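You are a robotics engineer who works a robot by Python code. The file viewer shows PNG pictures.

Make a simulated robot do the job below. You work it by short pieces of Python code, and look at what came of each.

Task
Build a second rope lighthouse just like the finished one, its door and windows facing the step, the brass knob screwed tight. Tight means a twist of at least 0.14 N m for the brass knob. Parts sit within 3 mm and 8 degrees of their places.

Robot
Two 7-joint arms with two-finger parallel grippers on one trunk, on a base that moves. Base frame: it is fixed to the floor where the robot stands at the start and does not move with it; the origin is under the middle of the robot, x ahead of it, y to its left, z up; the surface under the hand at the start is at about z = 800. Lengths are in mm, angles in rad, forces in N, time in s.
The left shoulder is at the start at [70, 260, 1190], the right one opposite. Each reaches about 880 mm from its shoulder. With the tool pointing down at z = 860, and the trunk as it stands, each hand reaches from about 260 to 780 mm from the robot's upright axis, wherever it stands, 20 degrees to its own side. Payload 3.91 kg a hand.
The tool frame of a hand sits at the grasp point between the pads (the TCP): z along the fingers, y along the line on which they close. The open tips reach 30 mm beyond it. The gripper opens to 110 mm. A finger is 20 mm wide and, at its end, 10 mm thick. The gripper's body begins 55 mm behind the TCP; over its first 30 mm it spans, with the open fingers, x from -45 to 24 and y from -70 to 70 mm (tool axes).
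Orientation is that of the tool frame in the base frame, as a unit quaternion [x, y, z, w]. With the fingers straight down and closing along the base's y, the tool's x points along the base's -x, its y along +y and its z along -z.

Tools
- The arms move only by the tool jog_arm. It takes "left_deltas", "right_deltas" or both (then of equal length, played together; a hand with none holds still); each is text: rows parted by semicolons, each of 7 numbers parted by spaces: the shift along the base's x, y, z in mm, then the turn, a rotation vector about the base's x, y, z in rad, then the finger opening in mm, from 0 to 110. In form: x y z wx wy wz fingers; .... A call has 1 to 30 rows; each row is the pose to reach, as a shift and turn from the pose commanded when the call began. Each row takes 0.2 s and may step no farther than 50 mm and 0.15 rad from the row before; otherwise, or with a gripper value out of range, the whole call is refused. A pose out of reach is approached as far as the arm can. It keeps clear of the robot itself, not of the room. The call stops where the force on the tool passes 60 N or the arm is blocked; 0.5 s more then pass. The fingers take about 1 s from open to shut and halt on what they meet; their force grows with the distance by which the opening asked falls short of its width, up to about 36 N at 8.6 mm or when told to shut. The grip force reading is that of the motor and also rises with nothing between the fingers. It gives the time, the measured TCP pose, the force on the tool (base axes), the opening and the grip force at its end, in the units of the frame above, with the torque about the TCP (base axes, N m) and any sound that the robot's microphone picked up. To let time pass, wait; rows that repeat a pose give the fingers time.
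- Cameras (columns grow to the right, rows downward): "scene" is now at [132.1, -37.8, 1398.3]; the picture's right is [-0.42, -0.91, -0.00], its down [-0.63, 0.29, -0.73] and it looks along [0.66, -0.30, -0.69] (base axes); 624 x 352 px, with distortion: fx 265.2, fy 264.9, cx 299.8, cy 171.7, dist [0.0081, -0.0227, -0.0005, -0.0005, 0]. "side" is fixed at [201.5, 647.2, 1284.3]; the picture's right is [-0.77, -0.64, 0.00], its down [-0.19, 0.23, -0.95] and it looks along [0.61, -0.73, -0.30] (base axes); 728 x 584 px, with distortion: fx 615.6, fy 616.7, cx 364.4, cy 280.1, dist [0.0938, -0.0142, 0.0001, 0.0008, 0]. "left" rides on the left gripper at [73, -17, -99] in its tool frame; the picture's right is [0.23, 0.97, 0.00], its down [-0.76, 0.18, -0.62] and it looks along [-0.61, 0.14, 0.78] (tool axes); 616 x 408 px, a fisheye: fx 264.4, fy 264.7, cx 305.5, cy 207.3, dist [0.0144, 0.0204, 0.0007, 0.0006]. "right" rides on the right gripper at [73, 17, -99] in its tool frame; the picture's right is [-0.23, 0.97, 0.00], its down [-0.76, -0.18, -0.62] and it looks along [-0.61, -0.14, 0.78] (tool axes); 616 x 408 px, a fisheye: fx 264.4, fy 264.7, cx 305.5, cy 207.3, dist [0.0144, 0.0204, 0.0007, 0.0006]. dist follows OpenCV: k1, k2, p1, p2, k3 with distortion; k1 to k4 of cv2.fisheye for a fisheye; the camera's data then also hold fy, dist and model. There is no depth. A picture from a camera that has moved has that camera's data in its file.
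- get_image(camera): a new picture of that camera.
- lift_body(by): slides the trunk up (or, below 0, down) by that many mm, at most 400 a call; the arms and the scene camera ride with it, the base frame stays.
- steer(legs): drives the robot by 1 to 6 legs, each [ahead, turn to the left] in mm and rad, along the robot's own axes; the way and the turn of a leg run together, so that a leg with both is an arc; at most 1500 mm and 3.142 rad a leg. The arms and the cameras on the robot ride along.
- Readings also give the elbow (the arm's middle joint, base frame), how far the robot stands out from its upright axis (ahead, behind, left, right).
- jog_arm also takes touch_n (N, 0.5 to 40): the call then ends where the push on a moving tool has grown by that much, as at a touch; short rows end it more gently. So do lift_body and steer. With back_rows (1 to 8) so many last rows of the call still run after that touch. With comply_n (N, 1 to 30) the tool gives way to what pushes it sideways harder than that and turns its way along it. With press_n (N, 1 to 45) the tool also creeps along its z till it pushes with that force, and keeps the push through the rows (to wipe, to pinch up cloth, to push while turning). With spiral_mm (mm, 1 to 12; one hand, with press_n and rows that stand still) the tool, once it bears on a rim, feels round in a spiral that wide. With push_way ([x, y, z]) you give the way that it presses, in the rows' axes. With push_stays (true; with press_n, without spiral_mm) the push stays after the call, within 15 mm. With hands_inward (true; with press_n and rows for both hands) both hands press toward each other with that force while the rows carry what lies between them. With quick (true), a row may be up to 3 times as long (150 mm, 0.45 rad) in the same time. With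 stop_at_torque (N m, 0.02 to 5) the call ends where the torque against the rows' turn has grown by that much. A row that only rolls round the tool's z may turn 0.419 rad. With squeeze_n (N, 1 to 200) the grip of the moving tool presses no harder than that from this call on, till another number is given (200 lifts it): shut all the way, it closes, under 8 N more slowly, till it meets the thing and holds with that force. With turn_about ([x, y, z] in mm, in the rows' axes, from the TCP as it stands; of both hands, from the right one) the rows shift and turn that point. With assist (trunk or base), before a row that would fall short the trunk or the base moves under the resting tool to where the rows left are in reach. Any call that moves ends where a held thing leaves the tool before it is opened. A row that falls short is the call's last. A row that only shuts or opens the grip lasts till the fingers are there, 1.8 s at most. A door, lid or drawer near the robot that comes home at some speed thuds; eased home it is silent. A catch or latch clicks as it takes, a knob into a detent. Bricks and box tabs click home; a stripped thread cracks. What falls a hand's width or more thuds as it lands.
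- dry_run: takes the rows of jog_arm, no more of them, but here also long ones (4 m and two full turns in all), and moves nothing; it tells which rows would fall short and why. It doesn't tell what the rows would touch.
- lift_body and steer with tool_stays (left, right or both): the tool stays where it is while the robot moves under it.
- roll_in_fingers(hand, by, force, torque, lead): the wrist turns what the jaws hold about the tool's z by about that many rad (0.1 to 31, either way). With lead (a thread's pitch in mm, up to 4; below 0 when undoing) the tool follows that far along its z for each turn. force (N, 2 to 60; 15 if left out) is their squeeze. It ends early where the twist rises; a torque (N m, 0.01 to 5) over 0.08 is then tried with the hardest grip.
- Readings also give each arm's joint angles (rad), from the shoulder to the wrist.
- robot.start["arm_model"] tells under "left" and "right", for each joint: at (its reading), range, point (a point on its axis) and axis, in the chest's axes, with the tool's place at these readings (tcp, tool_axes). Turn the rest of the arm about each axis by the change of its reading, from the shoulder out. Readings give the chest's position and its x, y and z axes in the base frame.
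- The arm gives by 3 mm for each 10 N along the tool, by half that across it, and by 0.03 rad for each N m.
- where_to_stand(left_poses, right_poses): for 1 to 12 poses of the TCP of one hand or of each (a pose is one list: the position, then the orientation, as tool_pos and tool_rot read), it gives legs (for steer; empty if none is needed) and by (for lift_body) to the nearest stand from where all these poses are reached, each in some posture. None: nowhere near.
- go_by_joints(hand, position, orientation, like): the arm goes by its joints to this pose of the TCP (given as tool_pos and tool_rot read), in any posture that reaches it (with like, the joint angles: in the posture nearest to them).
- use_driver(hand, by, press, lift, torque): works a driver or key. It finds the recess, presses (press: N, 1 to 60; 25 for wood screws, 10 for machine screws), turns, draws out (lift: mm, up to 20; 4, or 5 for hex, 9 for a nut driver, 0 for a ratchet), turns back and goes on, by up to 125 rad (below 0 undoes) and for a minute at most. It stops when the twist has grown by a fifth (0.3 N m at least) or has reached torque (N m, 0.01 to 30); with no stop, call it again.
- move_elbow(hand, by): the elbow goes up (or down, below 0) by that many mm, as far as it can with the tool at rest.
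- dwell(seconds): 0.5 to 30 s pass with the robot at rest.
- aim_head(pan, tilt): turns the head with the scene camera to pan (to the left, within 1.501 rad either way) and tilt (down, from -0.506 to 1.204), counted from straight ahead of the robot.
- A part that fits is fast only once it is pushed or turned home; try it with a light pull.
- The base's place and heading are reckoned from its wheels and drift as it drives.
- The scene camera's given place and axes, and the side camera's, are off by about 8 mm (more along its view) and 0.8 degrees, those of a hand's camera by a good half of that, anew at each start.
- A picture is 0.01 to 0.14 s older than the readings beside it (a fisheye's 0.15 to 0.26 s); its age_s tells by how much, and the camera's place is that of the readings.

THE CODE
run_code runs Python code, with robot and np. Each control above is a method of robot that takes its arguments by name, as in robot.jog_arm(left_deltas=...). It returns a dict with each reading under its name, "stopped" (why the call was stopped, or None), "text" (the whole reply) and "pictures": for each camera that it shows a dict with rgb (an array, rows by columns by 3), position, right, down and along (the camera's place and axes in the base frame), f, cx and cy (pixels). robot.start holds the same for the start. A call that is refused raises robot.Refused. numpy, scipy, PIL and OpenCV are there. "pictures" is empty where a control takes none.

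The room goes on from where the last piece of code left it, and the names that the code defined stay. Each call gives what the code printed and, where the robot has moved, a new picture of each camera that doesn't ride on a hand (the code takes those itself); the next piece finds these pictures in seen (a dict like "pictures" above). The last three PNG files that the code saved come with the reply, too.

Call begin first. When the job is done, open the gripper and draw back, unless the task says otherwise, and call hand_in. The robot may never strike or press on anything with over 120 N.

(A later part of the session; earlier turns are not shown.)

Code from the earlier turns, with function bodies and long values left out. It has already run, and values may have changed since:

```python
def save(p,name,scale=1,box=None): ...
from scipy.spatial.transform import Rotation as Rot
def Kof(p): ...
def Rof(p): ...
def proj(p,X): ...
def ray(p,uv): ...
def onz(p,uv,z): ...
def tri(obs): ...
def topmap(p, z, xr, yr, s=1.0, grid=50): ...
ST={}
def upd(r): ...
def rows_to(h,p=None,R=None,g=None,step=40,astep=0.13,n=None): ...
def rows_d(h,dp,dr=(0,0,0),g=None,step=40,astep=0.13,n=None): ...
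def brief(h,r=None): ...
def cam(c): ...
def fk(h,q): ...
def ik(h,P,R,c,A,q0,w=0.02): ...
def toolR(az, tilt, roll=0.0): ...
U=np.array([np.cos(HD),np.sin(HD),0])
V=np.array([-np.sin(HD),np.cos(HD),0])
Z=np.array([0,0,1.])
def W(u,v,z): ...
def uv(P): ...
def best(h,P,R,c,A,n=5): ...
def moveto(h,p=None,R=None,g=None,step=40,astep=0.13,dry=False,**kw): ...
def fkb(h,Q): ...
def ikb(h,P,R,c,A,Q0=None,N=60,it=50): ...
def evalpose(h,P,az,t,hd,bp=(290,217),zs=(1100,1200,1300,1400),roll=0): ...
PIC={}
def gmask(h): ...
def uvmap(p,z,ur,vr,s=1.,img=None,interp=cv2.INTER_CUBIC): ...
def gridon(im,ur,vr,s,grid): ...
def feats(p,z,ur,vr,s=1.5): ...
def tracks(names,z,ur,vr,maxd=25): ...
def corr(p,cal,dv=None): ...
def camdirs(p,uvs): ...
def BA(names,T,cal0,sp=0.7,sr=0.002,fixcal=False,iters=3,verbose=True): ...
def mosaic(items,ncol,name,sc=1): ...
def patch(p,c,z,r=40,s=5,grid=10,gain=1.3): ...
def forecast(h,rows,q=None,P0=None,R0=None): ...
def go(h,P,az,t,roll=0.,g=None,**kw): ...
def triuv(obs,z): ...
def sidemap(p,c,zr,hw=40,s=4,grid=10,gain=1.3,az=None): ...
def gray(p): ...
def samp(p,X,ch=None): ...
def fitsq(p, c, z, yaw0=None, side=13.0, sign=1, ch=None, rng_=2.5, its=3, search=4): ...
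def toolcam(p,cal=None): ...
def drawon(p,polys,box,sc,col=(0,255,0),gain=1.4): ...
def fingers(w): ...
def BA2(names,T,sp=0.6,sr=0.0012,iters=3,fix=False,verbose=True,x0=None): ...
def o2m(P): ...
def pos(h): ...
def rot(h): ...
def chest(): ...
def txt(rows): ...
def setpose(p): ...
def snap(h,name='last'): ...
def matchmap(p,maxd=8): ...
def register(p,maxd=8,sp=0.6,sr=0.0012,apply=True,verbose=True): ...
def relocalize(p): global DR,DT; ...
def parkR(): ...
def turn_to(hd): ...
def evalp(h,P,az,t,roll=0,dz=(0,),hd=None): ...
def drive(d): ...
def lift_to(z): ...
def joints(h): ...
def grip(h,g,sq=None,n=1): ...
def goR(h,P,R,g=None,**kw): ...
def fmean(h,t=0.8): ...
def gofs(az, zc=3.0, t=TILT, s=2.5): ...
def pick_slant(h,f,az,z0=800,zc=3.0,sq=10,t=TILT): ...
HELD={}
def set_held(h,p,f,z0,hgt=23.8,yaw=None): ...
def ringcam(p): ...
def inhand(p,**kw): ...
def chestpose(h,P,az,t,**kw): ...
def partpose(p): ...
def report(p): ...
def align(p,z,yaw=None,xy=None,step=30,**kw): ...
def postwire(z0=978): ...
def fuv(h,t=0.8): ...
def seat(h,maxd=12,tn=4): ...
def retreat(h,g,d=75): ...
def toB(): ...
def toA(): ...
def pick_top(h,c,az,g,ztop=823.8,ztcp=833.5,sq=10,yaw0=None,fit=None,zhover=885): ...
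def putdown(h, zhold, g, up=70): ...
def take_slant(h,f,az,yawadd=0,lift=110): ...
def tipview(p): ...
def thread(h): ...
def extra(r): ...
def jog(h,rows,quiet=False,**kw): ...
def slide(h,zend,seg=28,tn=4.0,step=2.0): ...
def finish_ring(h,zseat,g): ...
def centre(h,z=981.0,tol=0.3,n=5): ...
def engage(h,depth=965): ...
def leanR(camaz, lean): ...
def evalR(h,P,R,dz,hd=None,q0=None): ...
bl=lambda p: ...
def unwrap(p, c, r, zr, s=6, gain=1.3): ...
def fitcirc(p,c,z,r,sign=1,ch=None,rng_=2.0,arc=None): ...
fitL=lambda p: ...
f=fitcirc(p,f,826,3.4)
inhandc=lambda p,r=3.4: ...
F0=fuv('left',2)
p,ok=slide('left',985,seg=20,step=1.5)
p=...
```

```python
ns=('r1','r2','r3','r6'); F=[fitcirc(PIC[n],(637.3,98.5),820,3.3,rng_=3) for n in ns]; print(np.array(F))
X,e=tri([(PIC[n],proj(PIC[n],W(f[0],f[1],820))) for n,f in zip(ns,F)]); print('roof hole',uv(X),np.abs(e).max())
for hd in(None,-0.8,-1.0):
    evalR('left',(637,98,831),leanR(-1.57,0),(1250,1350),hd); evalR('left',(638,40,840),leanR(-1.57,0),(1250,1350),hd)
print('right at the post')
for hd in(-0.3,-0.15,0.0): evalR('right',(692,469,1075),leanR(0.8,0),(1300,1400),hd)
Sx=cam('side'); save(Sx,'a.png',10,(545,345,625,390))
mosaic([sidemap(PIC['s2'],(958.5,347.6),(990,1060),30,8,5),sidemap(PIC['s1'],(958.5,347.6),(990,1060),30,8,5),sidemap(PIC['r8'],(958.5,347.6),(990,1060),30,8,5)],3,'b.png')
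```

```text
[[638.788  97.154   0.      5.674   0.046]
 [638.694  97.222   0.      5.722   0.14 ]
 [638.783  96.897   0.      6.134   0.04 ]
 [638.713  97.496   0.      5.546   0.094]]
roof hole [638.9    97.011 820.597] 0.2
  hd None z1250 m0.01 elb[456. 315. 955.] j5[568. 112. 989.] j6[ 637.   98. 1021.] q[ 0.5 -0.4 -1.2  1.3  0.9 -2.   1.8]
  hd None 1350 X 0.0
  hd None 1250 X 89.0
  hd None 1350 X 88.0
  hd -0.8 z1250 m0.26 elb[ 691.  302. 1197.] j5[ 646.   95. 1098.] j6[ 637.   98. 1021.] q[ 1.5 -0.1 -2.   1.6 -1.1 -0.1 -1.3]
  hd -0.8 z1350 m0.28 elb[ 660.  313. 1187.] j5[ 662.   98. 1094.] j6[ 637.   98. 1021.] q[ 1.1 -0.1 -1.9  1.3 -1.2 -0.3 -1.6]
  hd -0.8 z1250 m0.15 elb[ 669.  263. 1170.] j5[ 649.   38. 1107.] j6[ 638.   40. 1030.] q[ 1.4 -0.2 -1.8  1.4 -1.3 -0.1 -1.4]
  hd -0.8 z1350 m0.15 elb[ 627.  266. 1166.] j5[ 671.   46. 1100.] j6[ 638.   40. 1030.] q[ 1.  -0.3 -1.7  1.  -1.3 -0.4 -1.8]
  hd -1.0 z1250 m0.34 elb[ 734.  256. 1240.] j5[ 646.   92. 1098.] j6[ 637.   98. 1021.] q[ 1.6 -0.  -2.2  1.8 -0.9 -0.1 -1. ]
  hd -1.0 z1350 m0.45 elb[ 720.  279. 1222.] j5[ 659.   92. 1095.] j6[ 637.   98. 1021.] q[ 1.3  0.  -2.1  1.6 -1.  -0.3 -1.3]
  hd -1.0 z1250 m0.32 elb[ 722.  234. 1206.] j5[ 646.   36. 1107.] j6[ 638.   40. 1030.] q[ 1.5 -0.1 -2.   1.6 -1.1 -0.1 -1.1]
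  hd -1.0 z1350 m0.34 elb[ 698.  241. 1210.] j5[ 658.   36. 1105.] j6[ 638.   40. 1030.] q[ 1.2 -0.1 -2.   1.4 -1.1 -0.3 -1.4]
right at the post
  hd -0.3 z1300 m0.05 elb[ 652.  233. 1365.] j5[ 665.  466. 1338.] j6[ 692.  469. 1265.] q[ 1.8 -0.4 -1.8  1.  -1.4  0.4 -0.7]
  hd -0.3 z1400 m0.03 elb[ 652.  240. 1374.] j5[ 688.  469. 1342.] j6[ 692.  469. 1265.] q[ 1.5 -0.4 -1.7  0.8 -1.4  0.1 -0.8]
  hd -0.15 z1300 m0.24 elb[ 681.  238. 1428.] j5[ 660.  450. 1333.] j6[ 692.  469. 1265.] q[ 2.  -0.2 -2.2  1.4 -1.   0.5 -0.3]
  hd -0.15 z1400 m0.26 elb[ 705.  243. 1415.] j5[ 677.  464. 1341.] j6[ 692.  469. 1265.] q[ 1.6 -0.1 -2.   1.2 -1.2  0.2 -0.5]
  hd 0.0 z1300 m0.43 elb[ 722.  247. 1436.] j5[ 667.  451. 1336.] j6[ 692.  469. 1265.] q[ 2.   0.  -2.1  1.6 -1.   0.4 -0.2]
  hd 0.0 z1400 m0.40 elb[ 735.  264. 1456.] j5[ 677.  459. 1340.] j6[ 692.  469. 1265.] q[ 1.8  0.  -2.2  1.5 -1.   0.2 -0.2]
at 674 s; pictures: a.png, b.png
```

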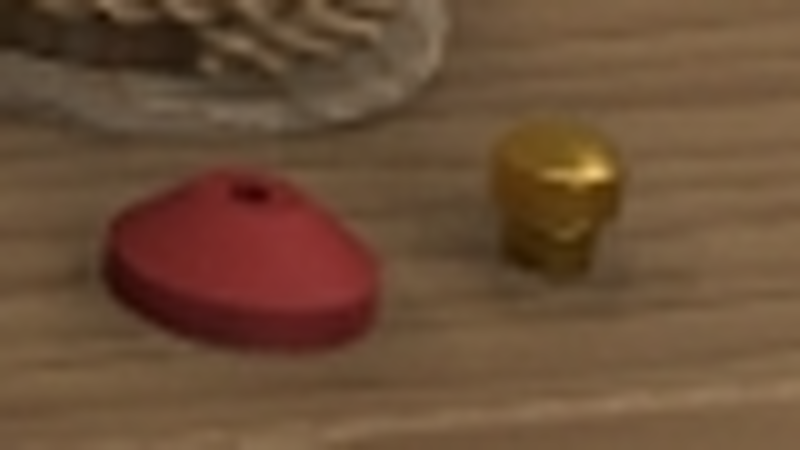

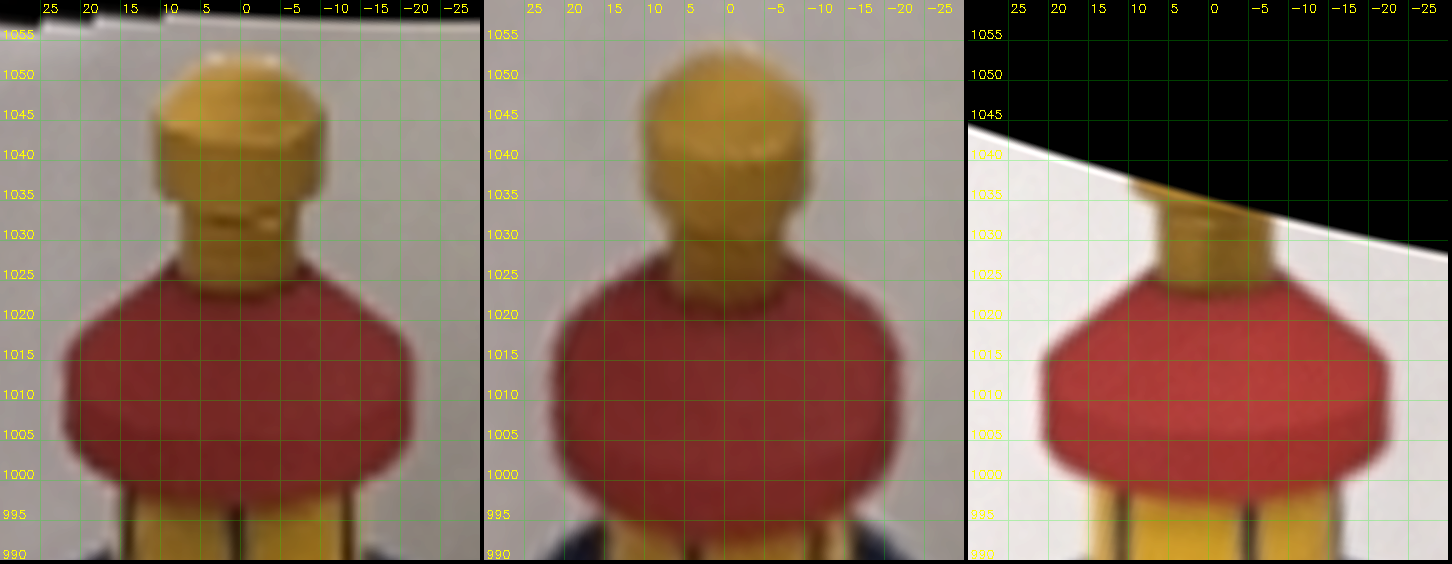

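```python
X,e=tri([(PIC['r1'],(428/1.3,120/1.3)),(PIC['r5'],(254/1.3,(1207-1071)/1.3))]); print('spool top',uv(X),e)
evalR('left',(692,469,1075),leanR(2.44,0),(1300,1380),-0.9)
turn_to(-0.9)
go('left',(740,280,1111),0.0,0.0,g=54)
go('left',(700,240,1080),-2.3,0.0)
p=snap('left'); relocalize(p); register(p)
lift_to(1300)
go('left',(639,110,960),-2.8,0.0,g=54,step=25)
p=snap('left'); register(p,apply=False); f=fitcirc(p,(639,97),820,3.3,rng_=3); print(f,uv(p['tp'])); save(p,'a.png',2)
```

```text
spool top [755.72   58.998 890.99 ] [array([-0.1,  0.5]), array([-0.2, -0.6])]
  hd -0.9 z1300 m0.18 elb[ 615.  682. 1407.] j5[ 683.  468. 1342.] j6[ 692.  469. 1265.] q[ 2.2  1.  -2.3  2.3 -1.3  0.1  2.3]
  hd -0.9 z1380 m0.25 elb[ 635.  679. 1427.] j5[ 699.  470. 1342.] j6[ 692.  469. 1265.] q[ 1.9  1.1 -2.2  2.3 -1.2 -0.1  2.2]
[297.4, -0.2, -0.901] None [570.0, 284.0, 481.0, 564.0] L [ 767.  264. 1112.] R [ 617. -221. 1260.]
left uv [ 739.1  281.2 1110. ] elb [ 720.  489. 1485.] fc [ 720.  489. 1486.] q [ 1.92  0.48 -2.15  2.03 -1.07  0.1   0.14] F [0.4, -0.4, 0.2] w 53.8
left uv [ 702.   238.1 1082.4] elb [ 728.  435. 1478.] fc [ 726.  426. 1488.] q [ 1.89  0.34 -2.19  2.08 -0.98  0.02 -1.98] F [-0.2, -0.1, 0.2] w 53.8
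reg n 17 inl 5 med 7.23 d uvz [-0.27 -0.69  0.18] mrad [ 0.  -0.2  0.9]
DR -0.0018 DT [0.9 2.3 0. ]
reg n 8 inl 4 med 0.8 d uvz [ 0.09 -0.    0.12] mrad [-0.1 -0.2  0. ]
trunk [296.1, 2.2, 1300.1] None L [ 702.  238. 1001.] R [ 617. -220. 1177.]
left uv [638.2 110.  960.5] elb [ 713.  288. 1364.] fc [ 712.  287. 1363.] q [ 1.79 -0.05 -2.15  1.92 -0.95  0.03 -2.22] F [-0.4, 0.4, 0.4] w 53.8
reg n 8 inl 6 med 0.76 d uvz [0.89 0.   0.41] mrad [-1.  -0.7  0.4]
[637.297  96.43    0.      6.63    0.08 ] [636.429 110.763 959.181]
at 688 s; pictures: scene, side, a.png
```

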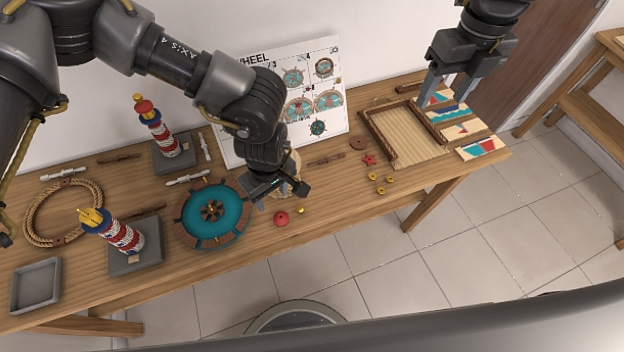

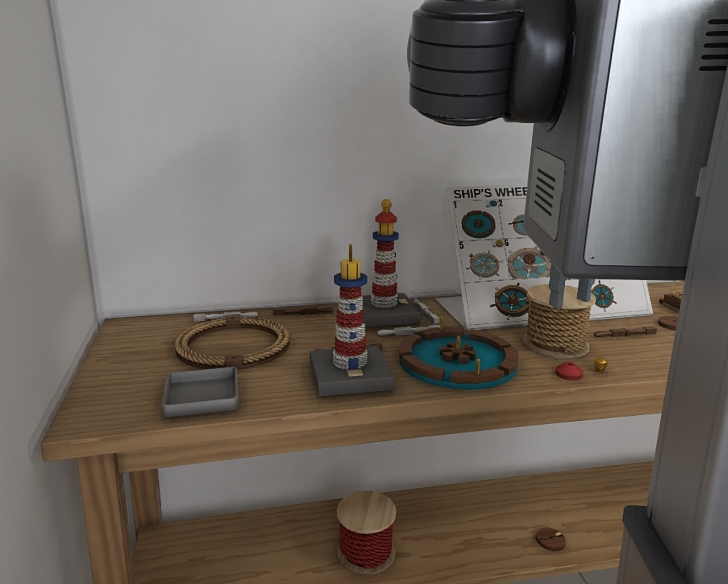

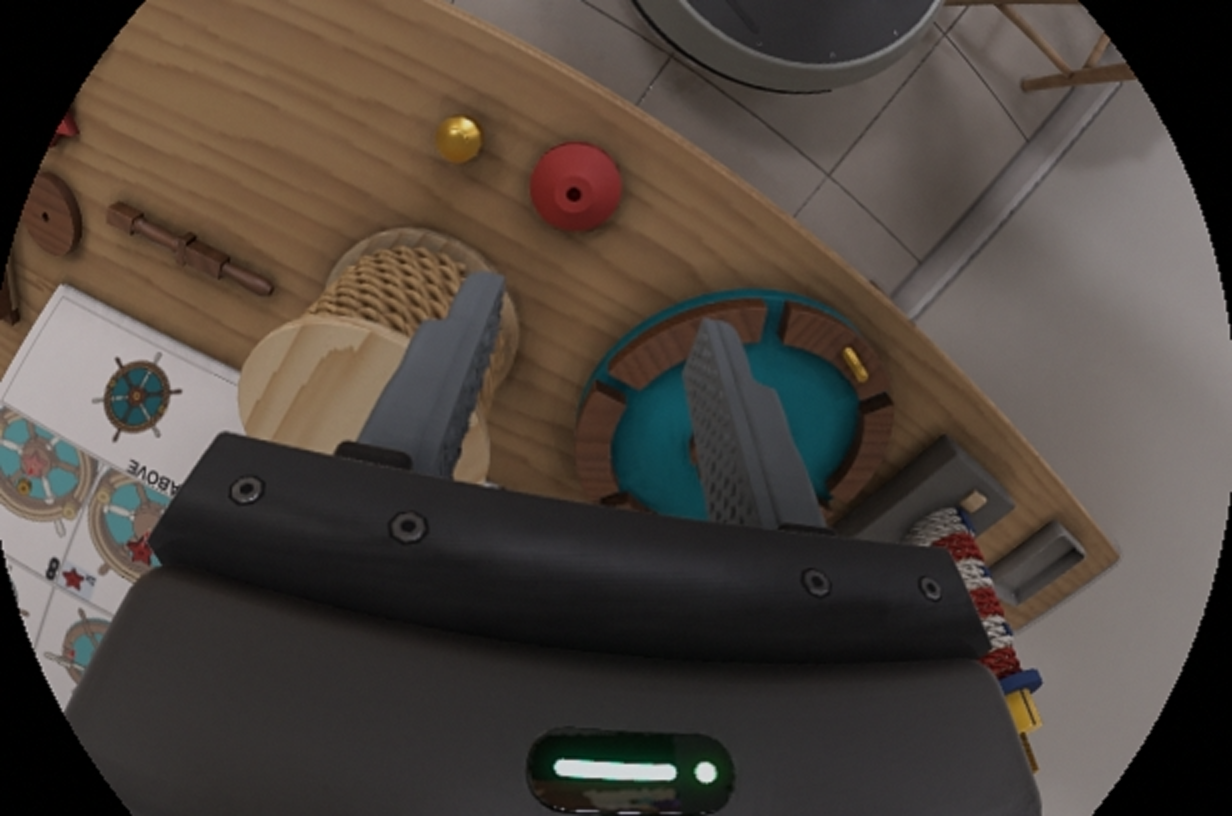

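```python
fR=f.copy()
def fitR(p):
    global fR
    fR=fitcirc(p,fR,820,3.3,rng_=2.5); return fR
p,f=pick_top('left',fR,-2.8,54,ztcp=836,fit=fitR,zhover=880)
d=W(f[0],f[1],830.6)-p['tp']; print(uv(d))
r=jog('left',rows_d('left',d,step=0.7),touch_n=3.5,quiet=True)
p=snap('left'); f=fitR(p); print(f,uv(p['tp']),fuv('left',1.0)); save(p,'a.png',2)
```

```text
left uv [638.1  96.6 880.5] elb [ 710.  272. 1285.] fc [ 709.  262. 1296.] q [ 1.58 -0.09 -2.2   1.74 -0.95 -0.09 -2.33] F [0.3, -1.0, -0.6] w 53.8
part [637.434  95.772   0.      6.708   0.066]
part [636.331  95.354   0.      6.808   0.074] tcp [636.864  95.474 834.988]
[-0.533 -0.12  -4.388]
[638.04   94.746   0.      6.763   0.062] [637.749  94.99  830.303] [-0.281  0.034 -0.1  ]
at 696 s; pictures: scene, side, a.png
```

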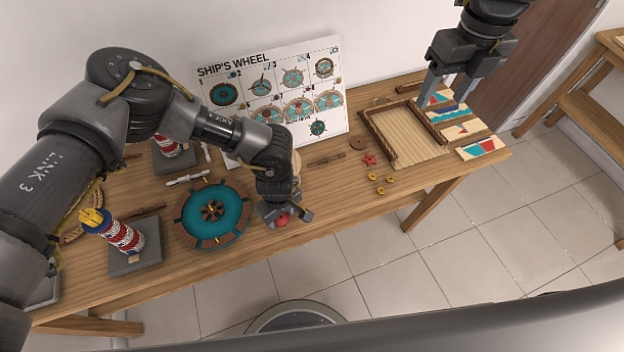

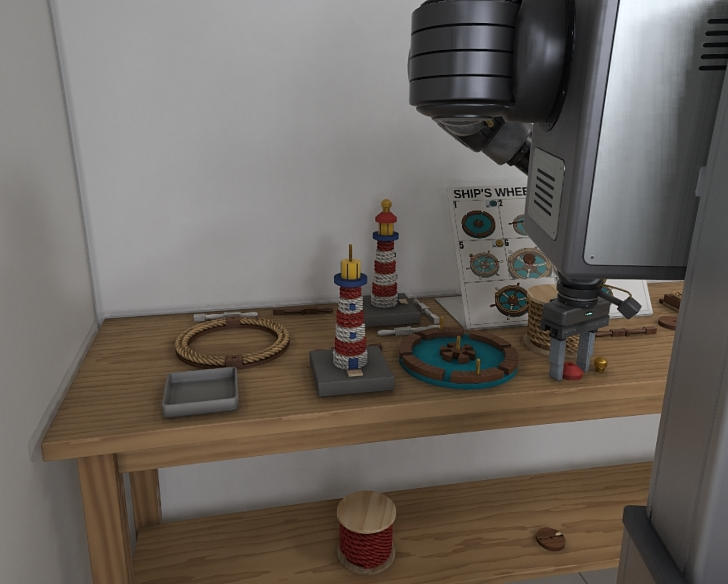

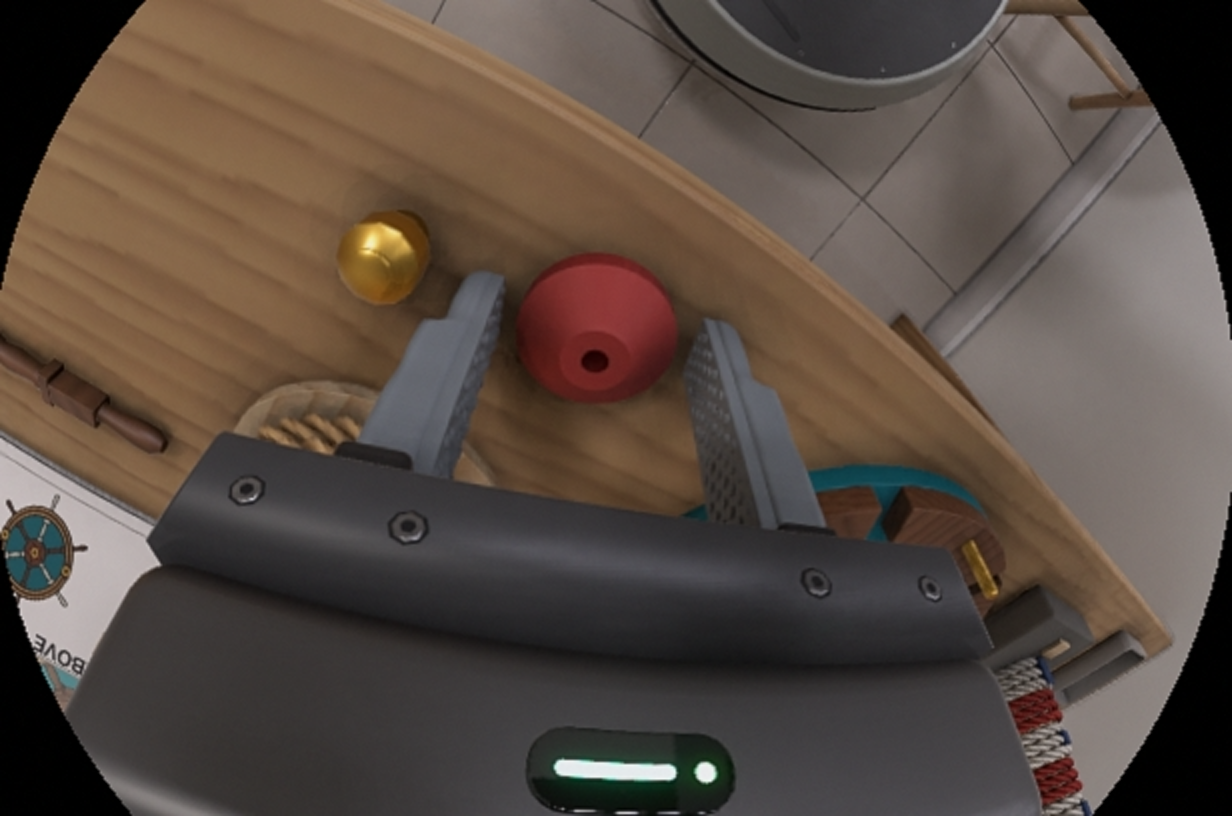

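```python
grip('left',0,10)
p=snap('left','roofg'); f=fitR(p); print(f,uv(p['tp']))
set_held('left',p,f,800,hgt=20,yaw=60.)   # placed with the camera at 140 deg
jog('left',rows_d('left',(0,0,150),step=20),quiet=True)
p=snap('left'); print(inhandc(p),ST['left_width'])
mosaic([patch(ringcam(p),(0,0),z,26,9,5,1.3) for z in(0,8,20)],3,'a.png')
lift_to(1380)
go('left',(700,250,1110),-2.0,0.0,step=25)
go('left',(720,330,1112),0.2,0.0,step=25)
go('left',(700,440,1112),2.44,0.0,step=25)
p=snap('left'); relocalize(p); register(p); report(p); print(inhandc(p))
align(p,1078); p=snap('left'); register(p); report(p)
save(drawon(p,postwire(),(200,0,420,220),4,gain=1.1),'b.png'); save(tipview(p),'c.png')
```

```text
grip left w 42.2 gf 8.9 F [-0.1, -0.1, 1.1]
[637.976  94.718   0.      6.756   0.075] [637.834  94.564 829.898]
held [-0.251  0.142 29.897]
[ 0.001 -0.003  0.     6.753  0.068] 42.2
trunk [295.9, 1.1, 1379.8] None L [ 638.   95. 1062.] R [ 617. -222. 1258.]
left uv [ 701.   249.  1110.6] elb [ 730.  466. 1465.] fc [ 728.  466. 1466.] q [ 1.86  0.43 -2.01  2.13 -1.18  0.06 -1.68] F [1.0, 0.1, -0.5] w 42.2
left uv [ 720.8  330.8 1111. ] elb [ 711.  556. 1447.] fc [ 709.  553. 1451.] q [ 1.83  0.68 -1.98  2.16 -1.25  0.03  0.31] F [0.2, 0.2, -0.8] w 42.2
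left uv [ 698.5  441.3 1111.8] elb [ 648.  658. 1447.] fc [ 648.  661. 1435.] q [ 1.92  0.99 -2.08  2.28 -1.29  0.01  2.35] F [-0.1, 0.9, -0.2] w 42.2
reg n 87 inl 35 med 2.77 d uvz [1.84 1.4  0.71] mrad [-0.4 -0.2 -0.5]
DR -0.0013 DT [-1.4  1.9  0. ]
reg n 55 inl 34 med 0.51 d uvz [0.06 0.06 0.72] mrad [-0.6 -0.2  0.2]
part uvz [ 699.    442.05 1081.98] err [  6.45 -27.1 ] rot(u,v,z) deg [-0.06  0.07  0.12]
[0.01  0.018 0.    6.777 0.068]
left uv [ 694.8  467.5 1109.2] elb [ 627.  682. 1434.] fc [ 629.  685. 1437.] q [ 1.92  1.08 -2.09  2.29 -1.31 -0.01  2.27] F [0.1, -1.0, -0.5] w 42.2
reg n 53 inl 31 med 0.59 d uvz [-0.84  0.09  0.51] mrad [ 0.1  0.8 -0.1]
part uvz [ 691.83  468.72 1077.86] err [-0.72 -0.43] rot(u,v,z) deg [ 0.07  0.18 -0.35]
at 714 s; pictures: scene, side, a.png, b.png, c.png
```

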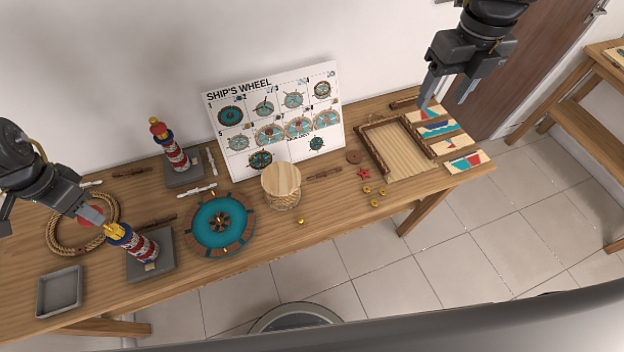

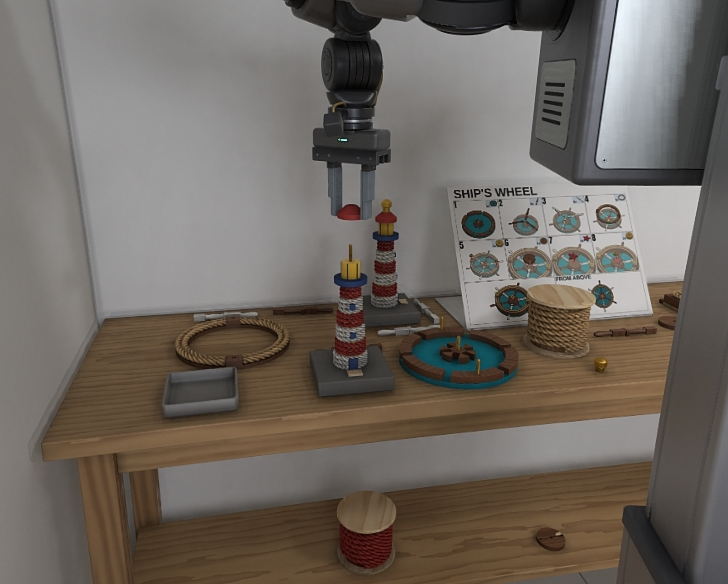

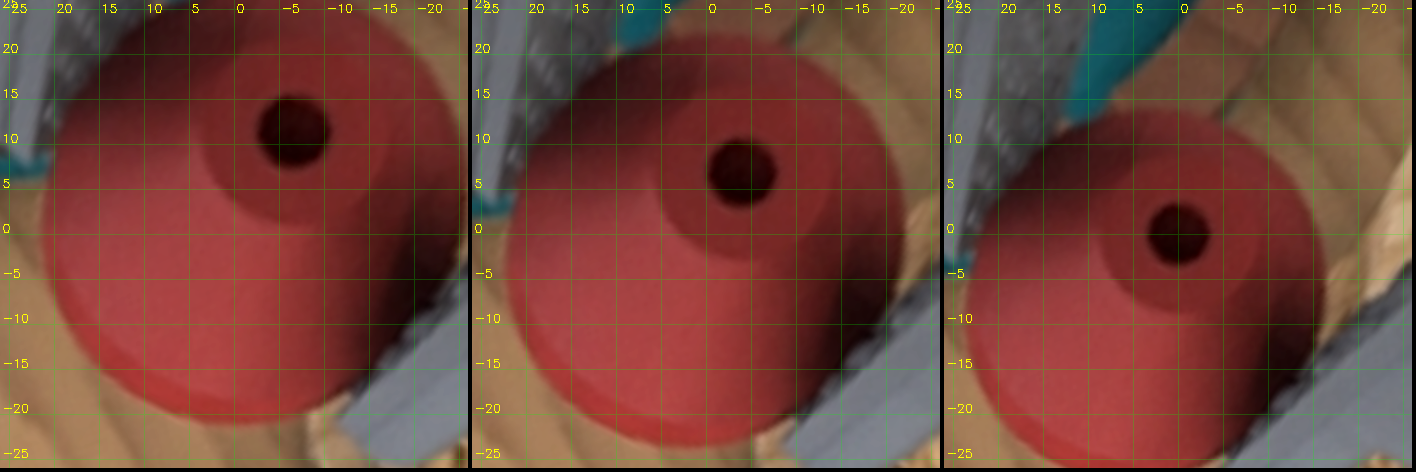

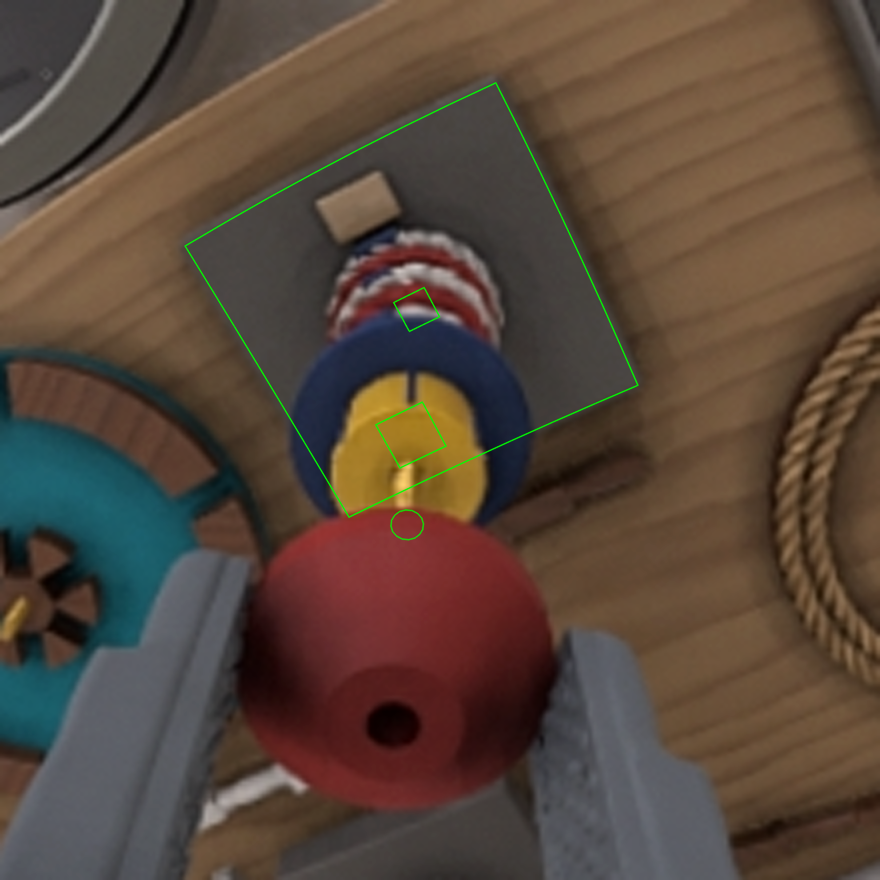

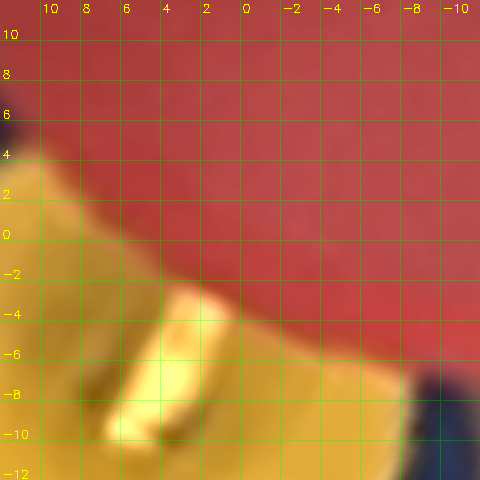

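```python
POST=np.array([692.55,469.1])
align(p,1039,step=8); p=snap('left'); register(p,verbose=False); report(p)
p=centre('left',1036.5,tol=0.35)
F0=fuv('left',2); print('F0',F0)
r=jog('left',rows_d('left',(0,0,-14),step=0.6),touch_n=3.5,quiet=True)
print('dF',(fuv('left',1.0)-F0).round(1))
p=snap('left'); register(p,verbose=False); report(p); print(inhandc(p))
save(drawon(p,postwire(),(200,0,420,220),4,gain=1.1),'a.png')
```

```text
left uv [ 696.8  469.4 1069.3] elb [ 636.  681. 1417.] fc [ 638.  680. 1416.] q [ 1.84  1.06 -2.14  2.24 -1.23 -0.1   2.24] F [-0.7, 0.3, 0.0] w 42.2
part uvz [ 694.74  470.14 1039.42] err [2.19 1.04] rot(u,v,z) deg [-0.09 -0.29  0.14]
part uvz [ 692.1   467.99 1036.68] err [-0.45 -1.11] rot(u,v,z) deg [-0.02 -0.25  0.13]
part uvz [ 692.15  469.45 1036.15] err [-0.4   0.35] rot(u,v,z) deg [-0.11 -0.38  0.15]
part uvz [ 692.18  469.49 1036.37] err [-0.37  0.39] rot(u,v,z) deg [-0.12 -0.37  0.14]
part uvz [ 692.25  468.59 1036.54] err [-0.3  -0.51] rot(u,v,z) deg [-0.12 -0.31  0.15]
part uvz [ 693.2   469.32 1037.27] err [0.65 0.22] rot(u,v,z) deg [-0.06 -0.27  0.14]
F0 [0.163 0.764 1.1  ]
  STOP stopped in row 11 (left hand): the force on the tool changed by as much as  [ 694.8  468.7 1063.7] [0.0, 0.3, 0.8]
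dF [-0.9  0.3 -0.5]
part uvz [ 693.01  469.02 1032.35] err [ 0.46 -0.08] rot(u,v,z) deg [-0.02 -0.37  0.21]
[ 0.708 -0.591  0.     9.53   0.957]
at 729 s; pictures: scene, side, a.png
```

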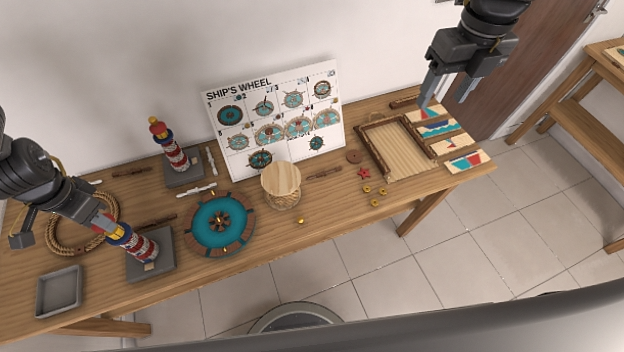

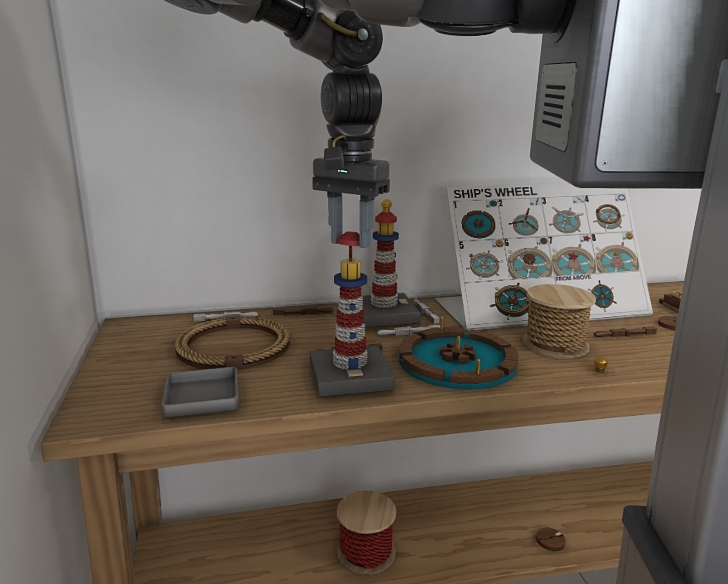

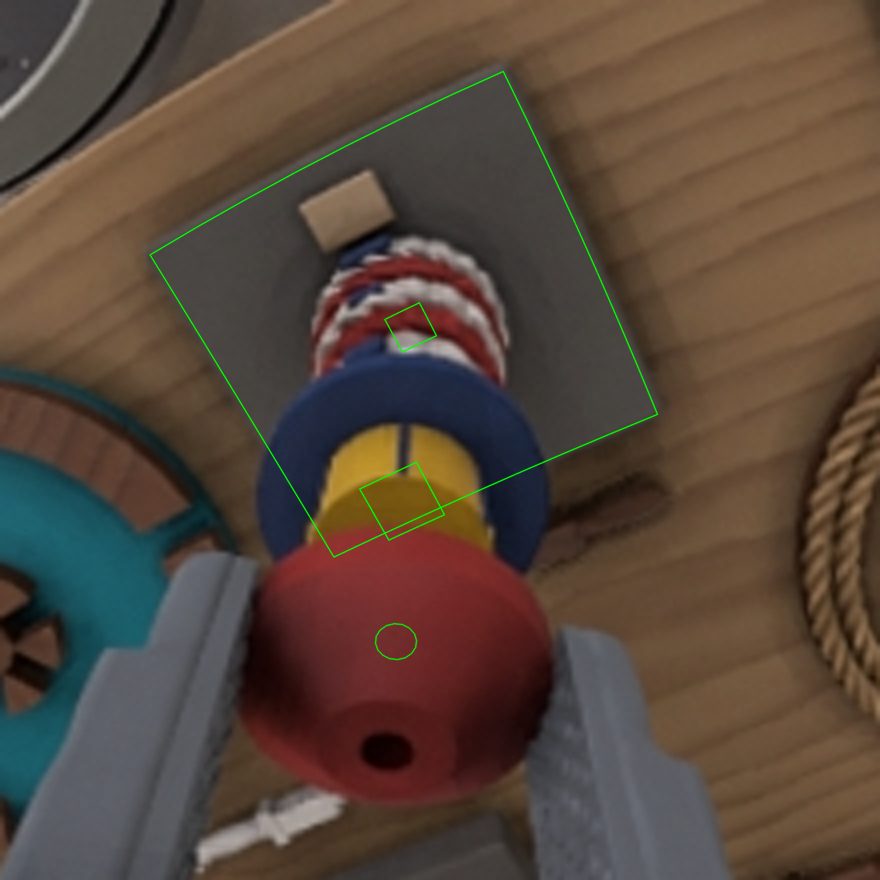

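```python
jog('left',rows_d('left',(0,0,12),step=2),quiet=True)
p=snap('left','rooft'); register(p,verbose=False); print(ST['left_width'],ST['left_grasp_force'])
def circ3(r,z,a0=0,a1=360,n=37):
    a=np.radians(np.linspace(a0,a1,n)); return r*(np.cos(a)[:,None]*U+np.sin(a)[:,None]*V)+z*Z
def roofwire(): return [circ3(3.4,20),circ3(9,20),circ3(21.3,0,70,230),circ3(21.3,8)]
H0=dict(HELD['left'])
def tiltheld(th,dx=0,dz=0,dy=0,ph=0):
    Rt=Rot.from_rotvec([ph,th,0]); piv=H0['t']+np.array([0,0,-4.])
    return {'t':piv+Rt.apply(H0['t']-piv)+np.array([dx,dy,dz]),'R':Rt*H0['R'],'h':20}
ims=[drawon(ringcam(PIC['roofg']),roofwire(),(250,115,350,215),6,gain=1.5)]
for th in(0,0.15,0.22):
    HELD['left']=tiltheld(th); ims.append(drawon(ringcam(p),roofwire(),(250,115,350,215),6,gain=1.5))
HELD['left']=H0
mosaic(ims,2,'a.png')
```

```text
40.1 9.4
at 731 s; pictures: scene, side, a.png
```

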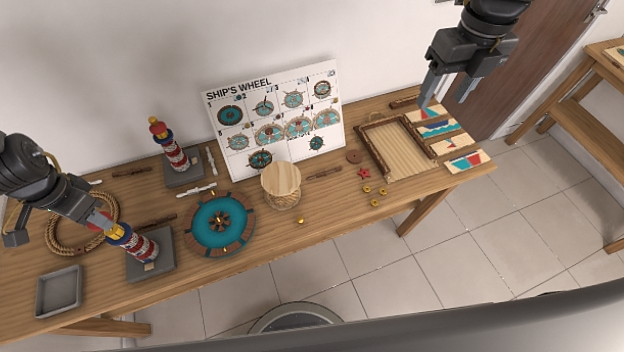

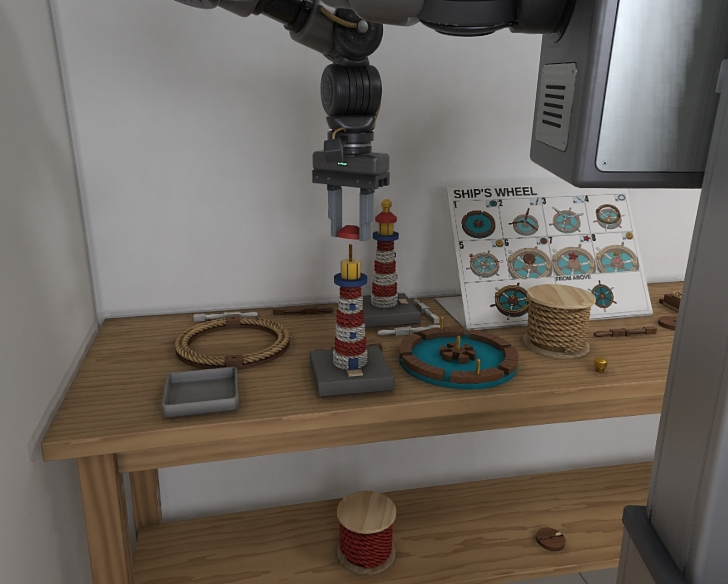

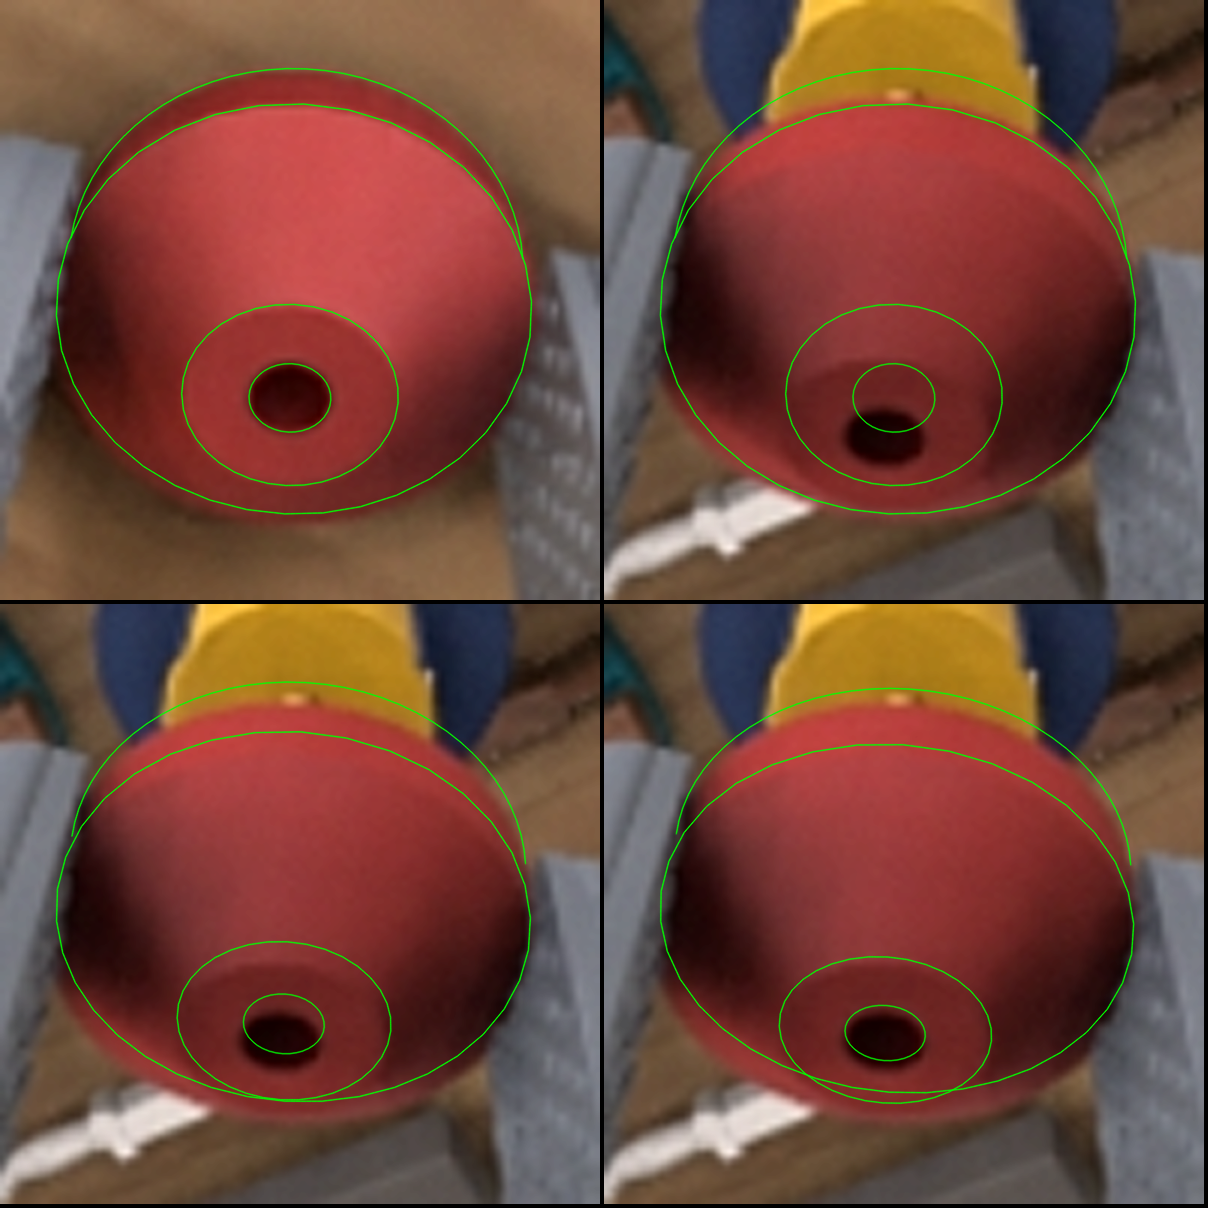

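```python
go('left',(700,490,1105),2.44,0.0,step=15)
go('left',(715,595,1080),2.44,0.0,step=20)
go('left',(715,595,845),2.44,0.0,step=20)
r=jog('left',rows_d('left',(0,0,-18),step=0.8),touch_n=3.5,quiet=True); print(uv(pos('left')))
assert r['stopped']
jog('left',rows_d('left',(0,0,0.6)),quiet=True)
for g in(43,47,56): grip('left',g)
p=snap('left'); fR=np.r_[uv(p['tp'])[:2],0,0,0]; f=fitR(p); print(f,uv(p['tp'])); save(p,'a.png',2)
```

```text
left uv [ 699.1  490.  1105.3] elb [ 613.  698. 1431.] fc [ 614.  700. 1431.] q [ 1.93  1.13 -2.1   2.25 -1.32  0.    2.19] F [-0.6, -0.6, 0.3] w 40.1
left uv [ 717.8  594.3 1080.4] elb [ 549.  748. 1398.] fc [ 548.  750. 1400.] q [ 1.9   1.36 -2.1   2.01 -1.36 -0.02  1.74] F [1.3, -1.0, 0.3] w 40.1
left uv [715.6 594.3 844.2] elb [ 605.  697. 1295.] fc [ 618.  690. 1303.] q [ 1.18  1.12 -2.1   1.58 -0.68 -0.18  1.53] F [-1.1, 0.4, -0.4] w 40.1
  STOP stopped in row 21 (left hand): the force on the tool changed by as much as  [714.  595.3 830.1] [-0.4, 0.4, -0.3]
[714.028 595.296 830.1  ]
grip left w 43.2 gf 0.2 F [0.0, 0.2, -0.3]
grip left w 47.2 gf 0.0 F [0.0, -1.0, -0.3]
grip left w 56.2 gf 0.0 F [0.6, 0.7, -0.2]
[713.552 594.308   0.      6.779   0.063] [712.538 595.391 830.342]
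at 744 s; pictures: scene, side, a.png
```

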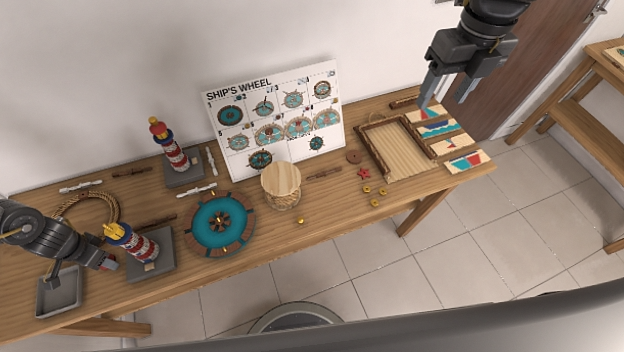

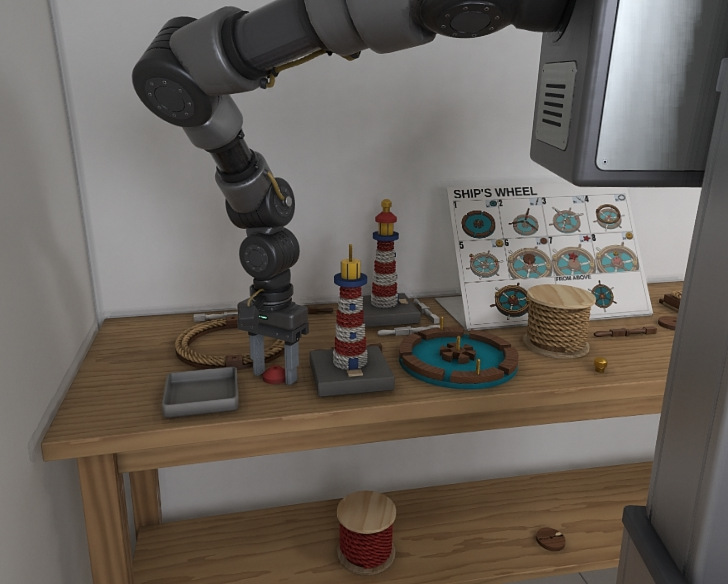

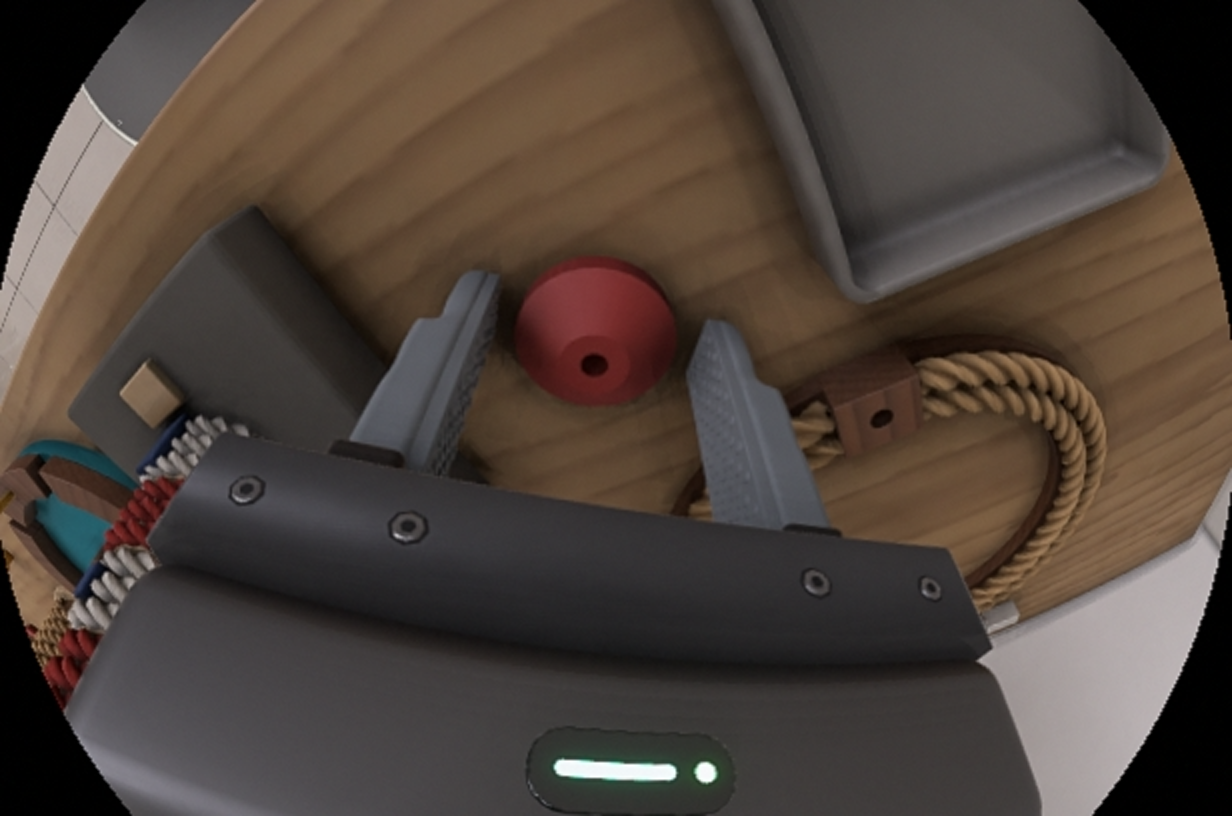

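```python
jog('left',rows_d('left',W(1.0,-1.0,0.0),n=2),quiet=True)
grip('left',0,24)
p=snap('left','roofg2'); f=fitR(p); print(f,uv(p['tp']),ST['left_force'])
set_held('left',p,f,800,hgt=20,yaw=0.)
jog('left',rows_d('left',(0,0,60),step=15),quiet=True)
p=snap('left'); print(inhandc(p),ST['left_width'])
a=drawon(ringcam(p),roofwire(),(250,115,350,215),5,gain=1.5)
go('left',(715,595,1110),2.44,0.0,step=25)
go('left',(700,490,1110),2.44,0.0,step=20)
p=snap('left'); register(p)
ims=[a]
for z,off in((1050,26),(1040,24)):
    align(p,z,xy=POST+off*np.array([0.86,-0.5]),step=15); p=snap('left'); register(p); report(p)
    ims.append(patch(p,POST,1033,12,20,2,1.2))
print(inhandc(p))
mosaic(ims,3,'a.png')
```

```text
grip left w 40.0 gf 21.5 F [-0.1, 0.2, 0.4]
[715.023 594.792   0.      6.798   0.071] [714.062 595.264 831.077] [-0.3, -0.8, -0.1]
held [-0.875  0.237 31.082]
[0.015 0.005 0.    6.817 0.077] 40.0
left uv [ 713.9  595.  1108.5] elb [ 544.  756. 1402.] fc [ 543.  753. 1394.] q [ 1.85  1.39 -1.94  2.04 -1.46  0.    1.74] F [-1.0, 0.5, -1.6] w 40.0
left uv [ 701.2  490.8 1110.1] elb [ 611.  702. 1434.] fc [ 613.  704. 1417.] q [ 1.92  1.14 -2.08  2.24 -1.33 -0.01  2.18] F [0.1, 0.0, -0.3] w 40.0
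reg n 54 inl 26 med 1.45 d uvz [ 0.21 -0.82 -0.01] mrad [-1.3  0.4 -0.5]
left uv [ 714.7  454.  1084.5] elb [ 647.  667. 1423.] fc [ 648.  668. 1423.] q [ 1.81  1.02 -2.07  2.19 -1.26 -0.06  2.23] F [1.3, 0.6, -0.7] w 40.0
reg n 55 inl 40 med 0.39 d uvz [ 0.03 -0.48 -0.3 ] mrad [-0.7  0.7 -1.1]
part uvz [ 712.65  454.01 1051.69] err [ 20.1  -15.09] rot(u,v,z) deg [ 0.17  0.26 -0.47]
left uv [ 715.   458.1 1072.1] elb [ 647.  669. 1416.] fc [ 648.  668. 1417.] q [ 1.78  1.03 -2.07  2.18 -1.24 -0.1   2.22] F [-0.5, 0.0, 0.2] w 40.0
reg n 50 inl 33 med 0.54 d uvz [-0.77  0.17  0.01] mrad [ 1.4  0.1 -0.8]
part uvz [ 713.17  457.67 1040.34] err [ 20.62 -11.43] rot(u,v,z) deg [-0.01 -0.28  0.1 ]
[0.026 0.002 0.    6.865 0.067]
at 758 s; pictures: scene, side, a.png
```

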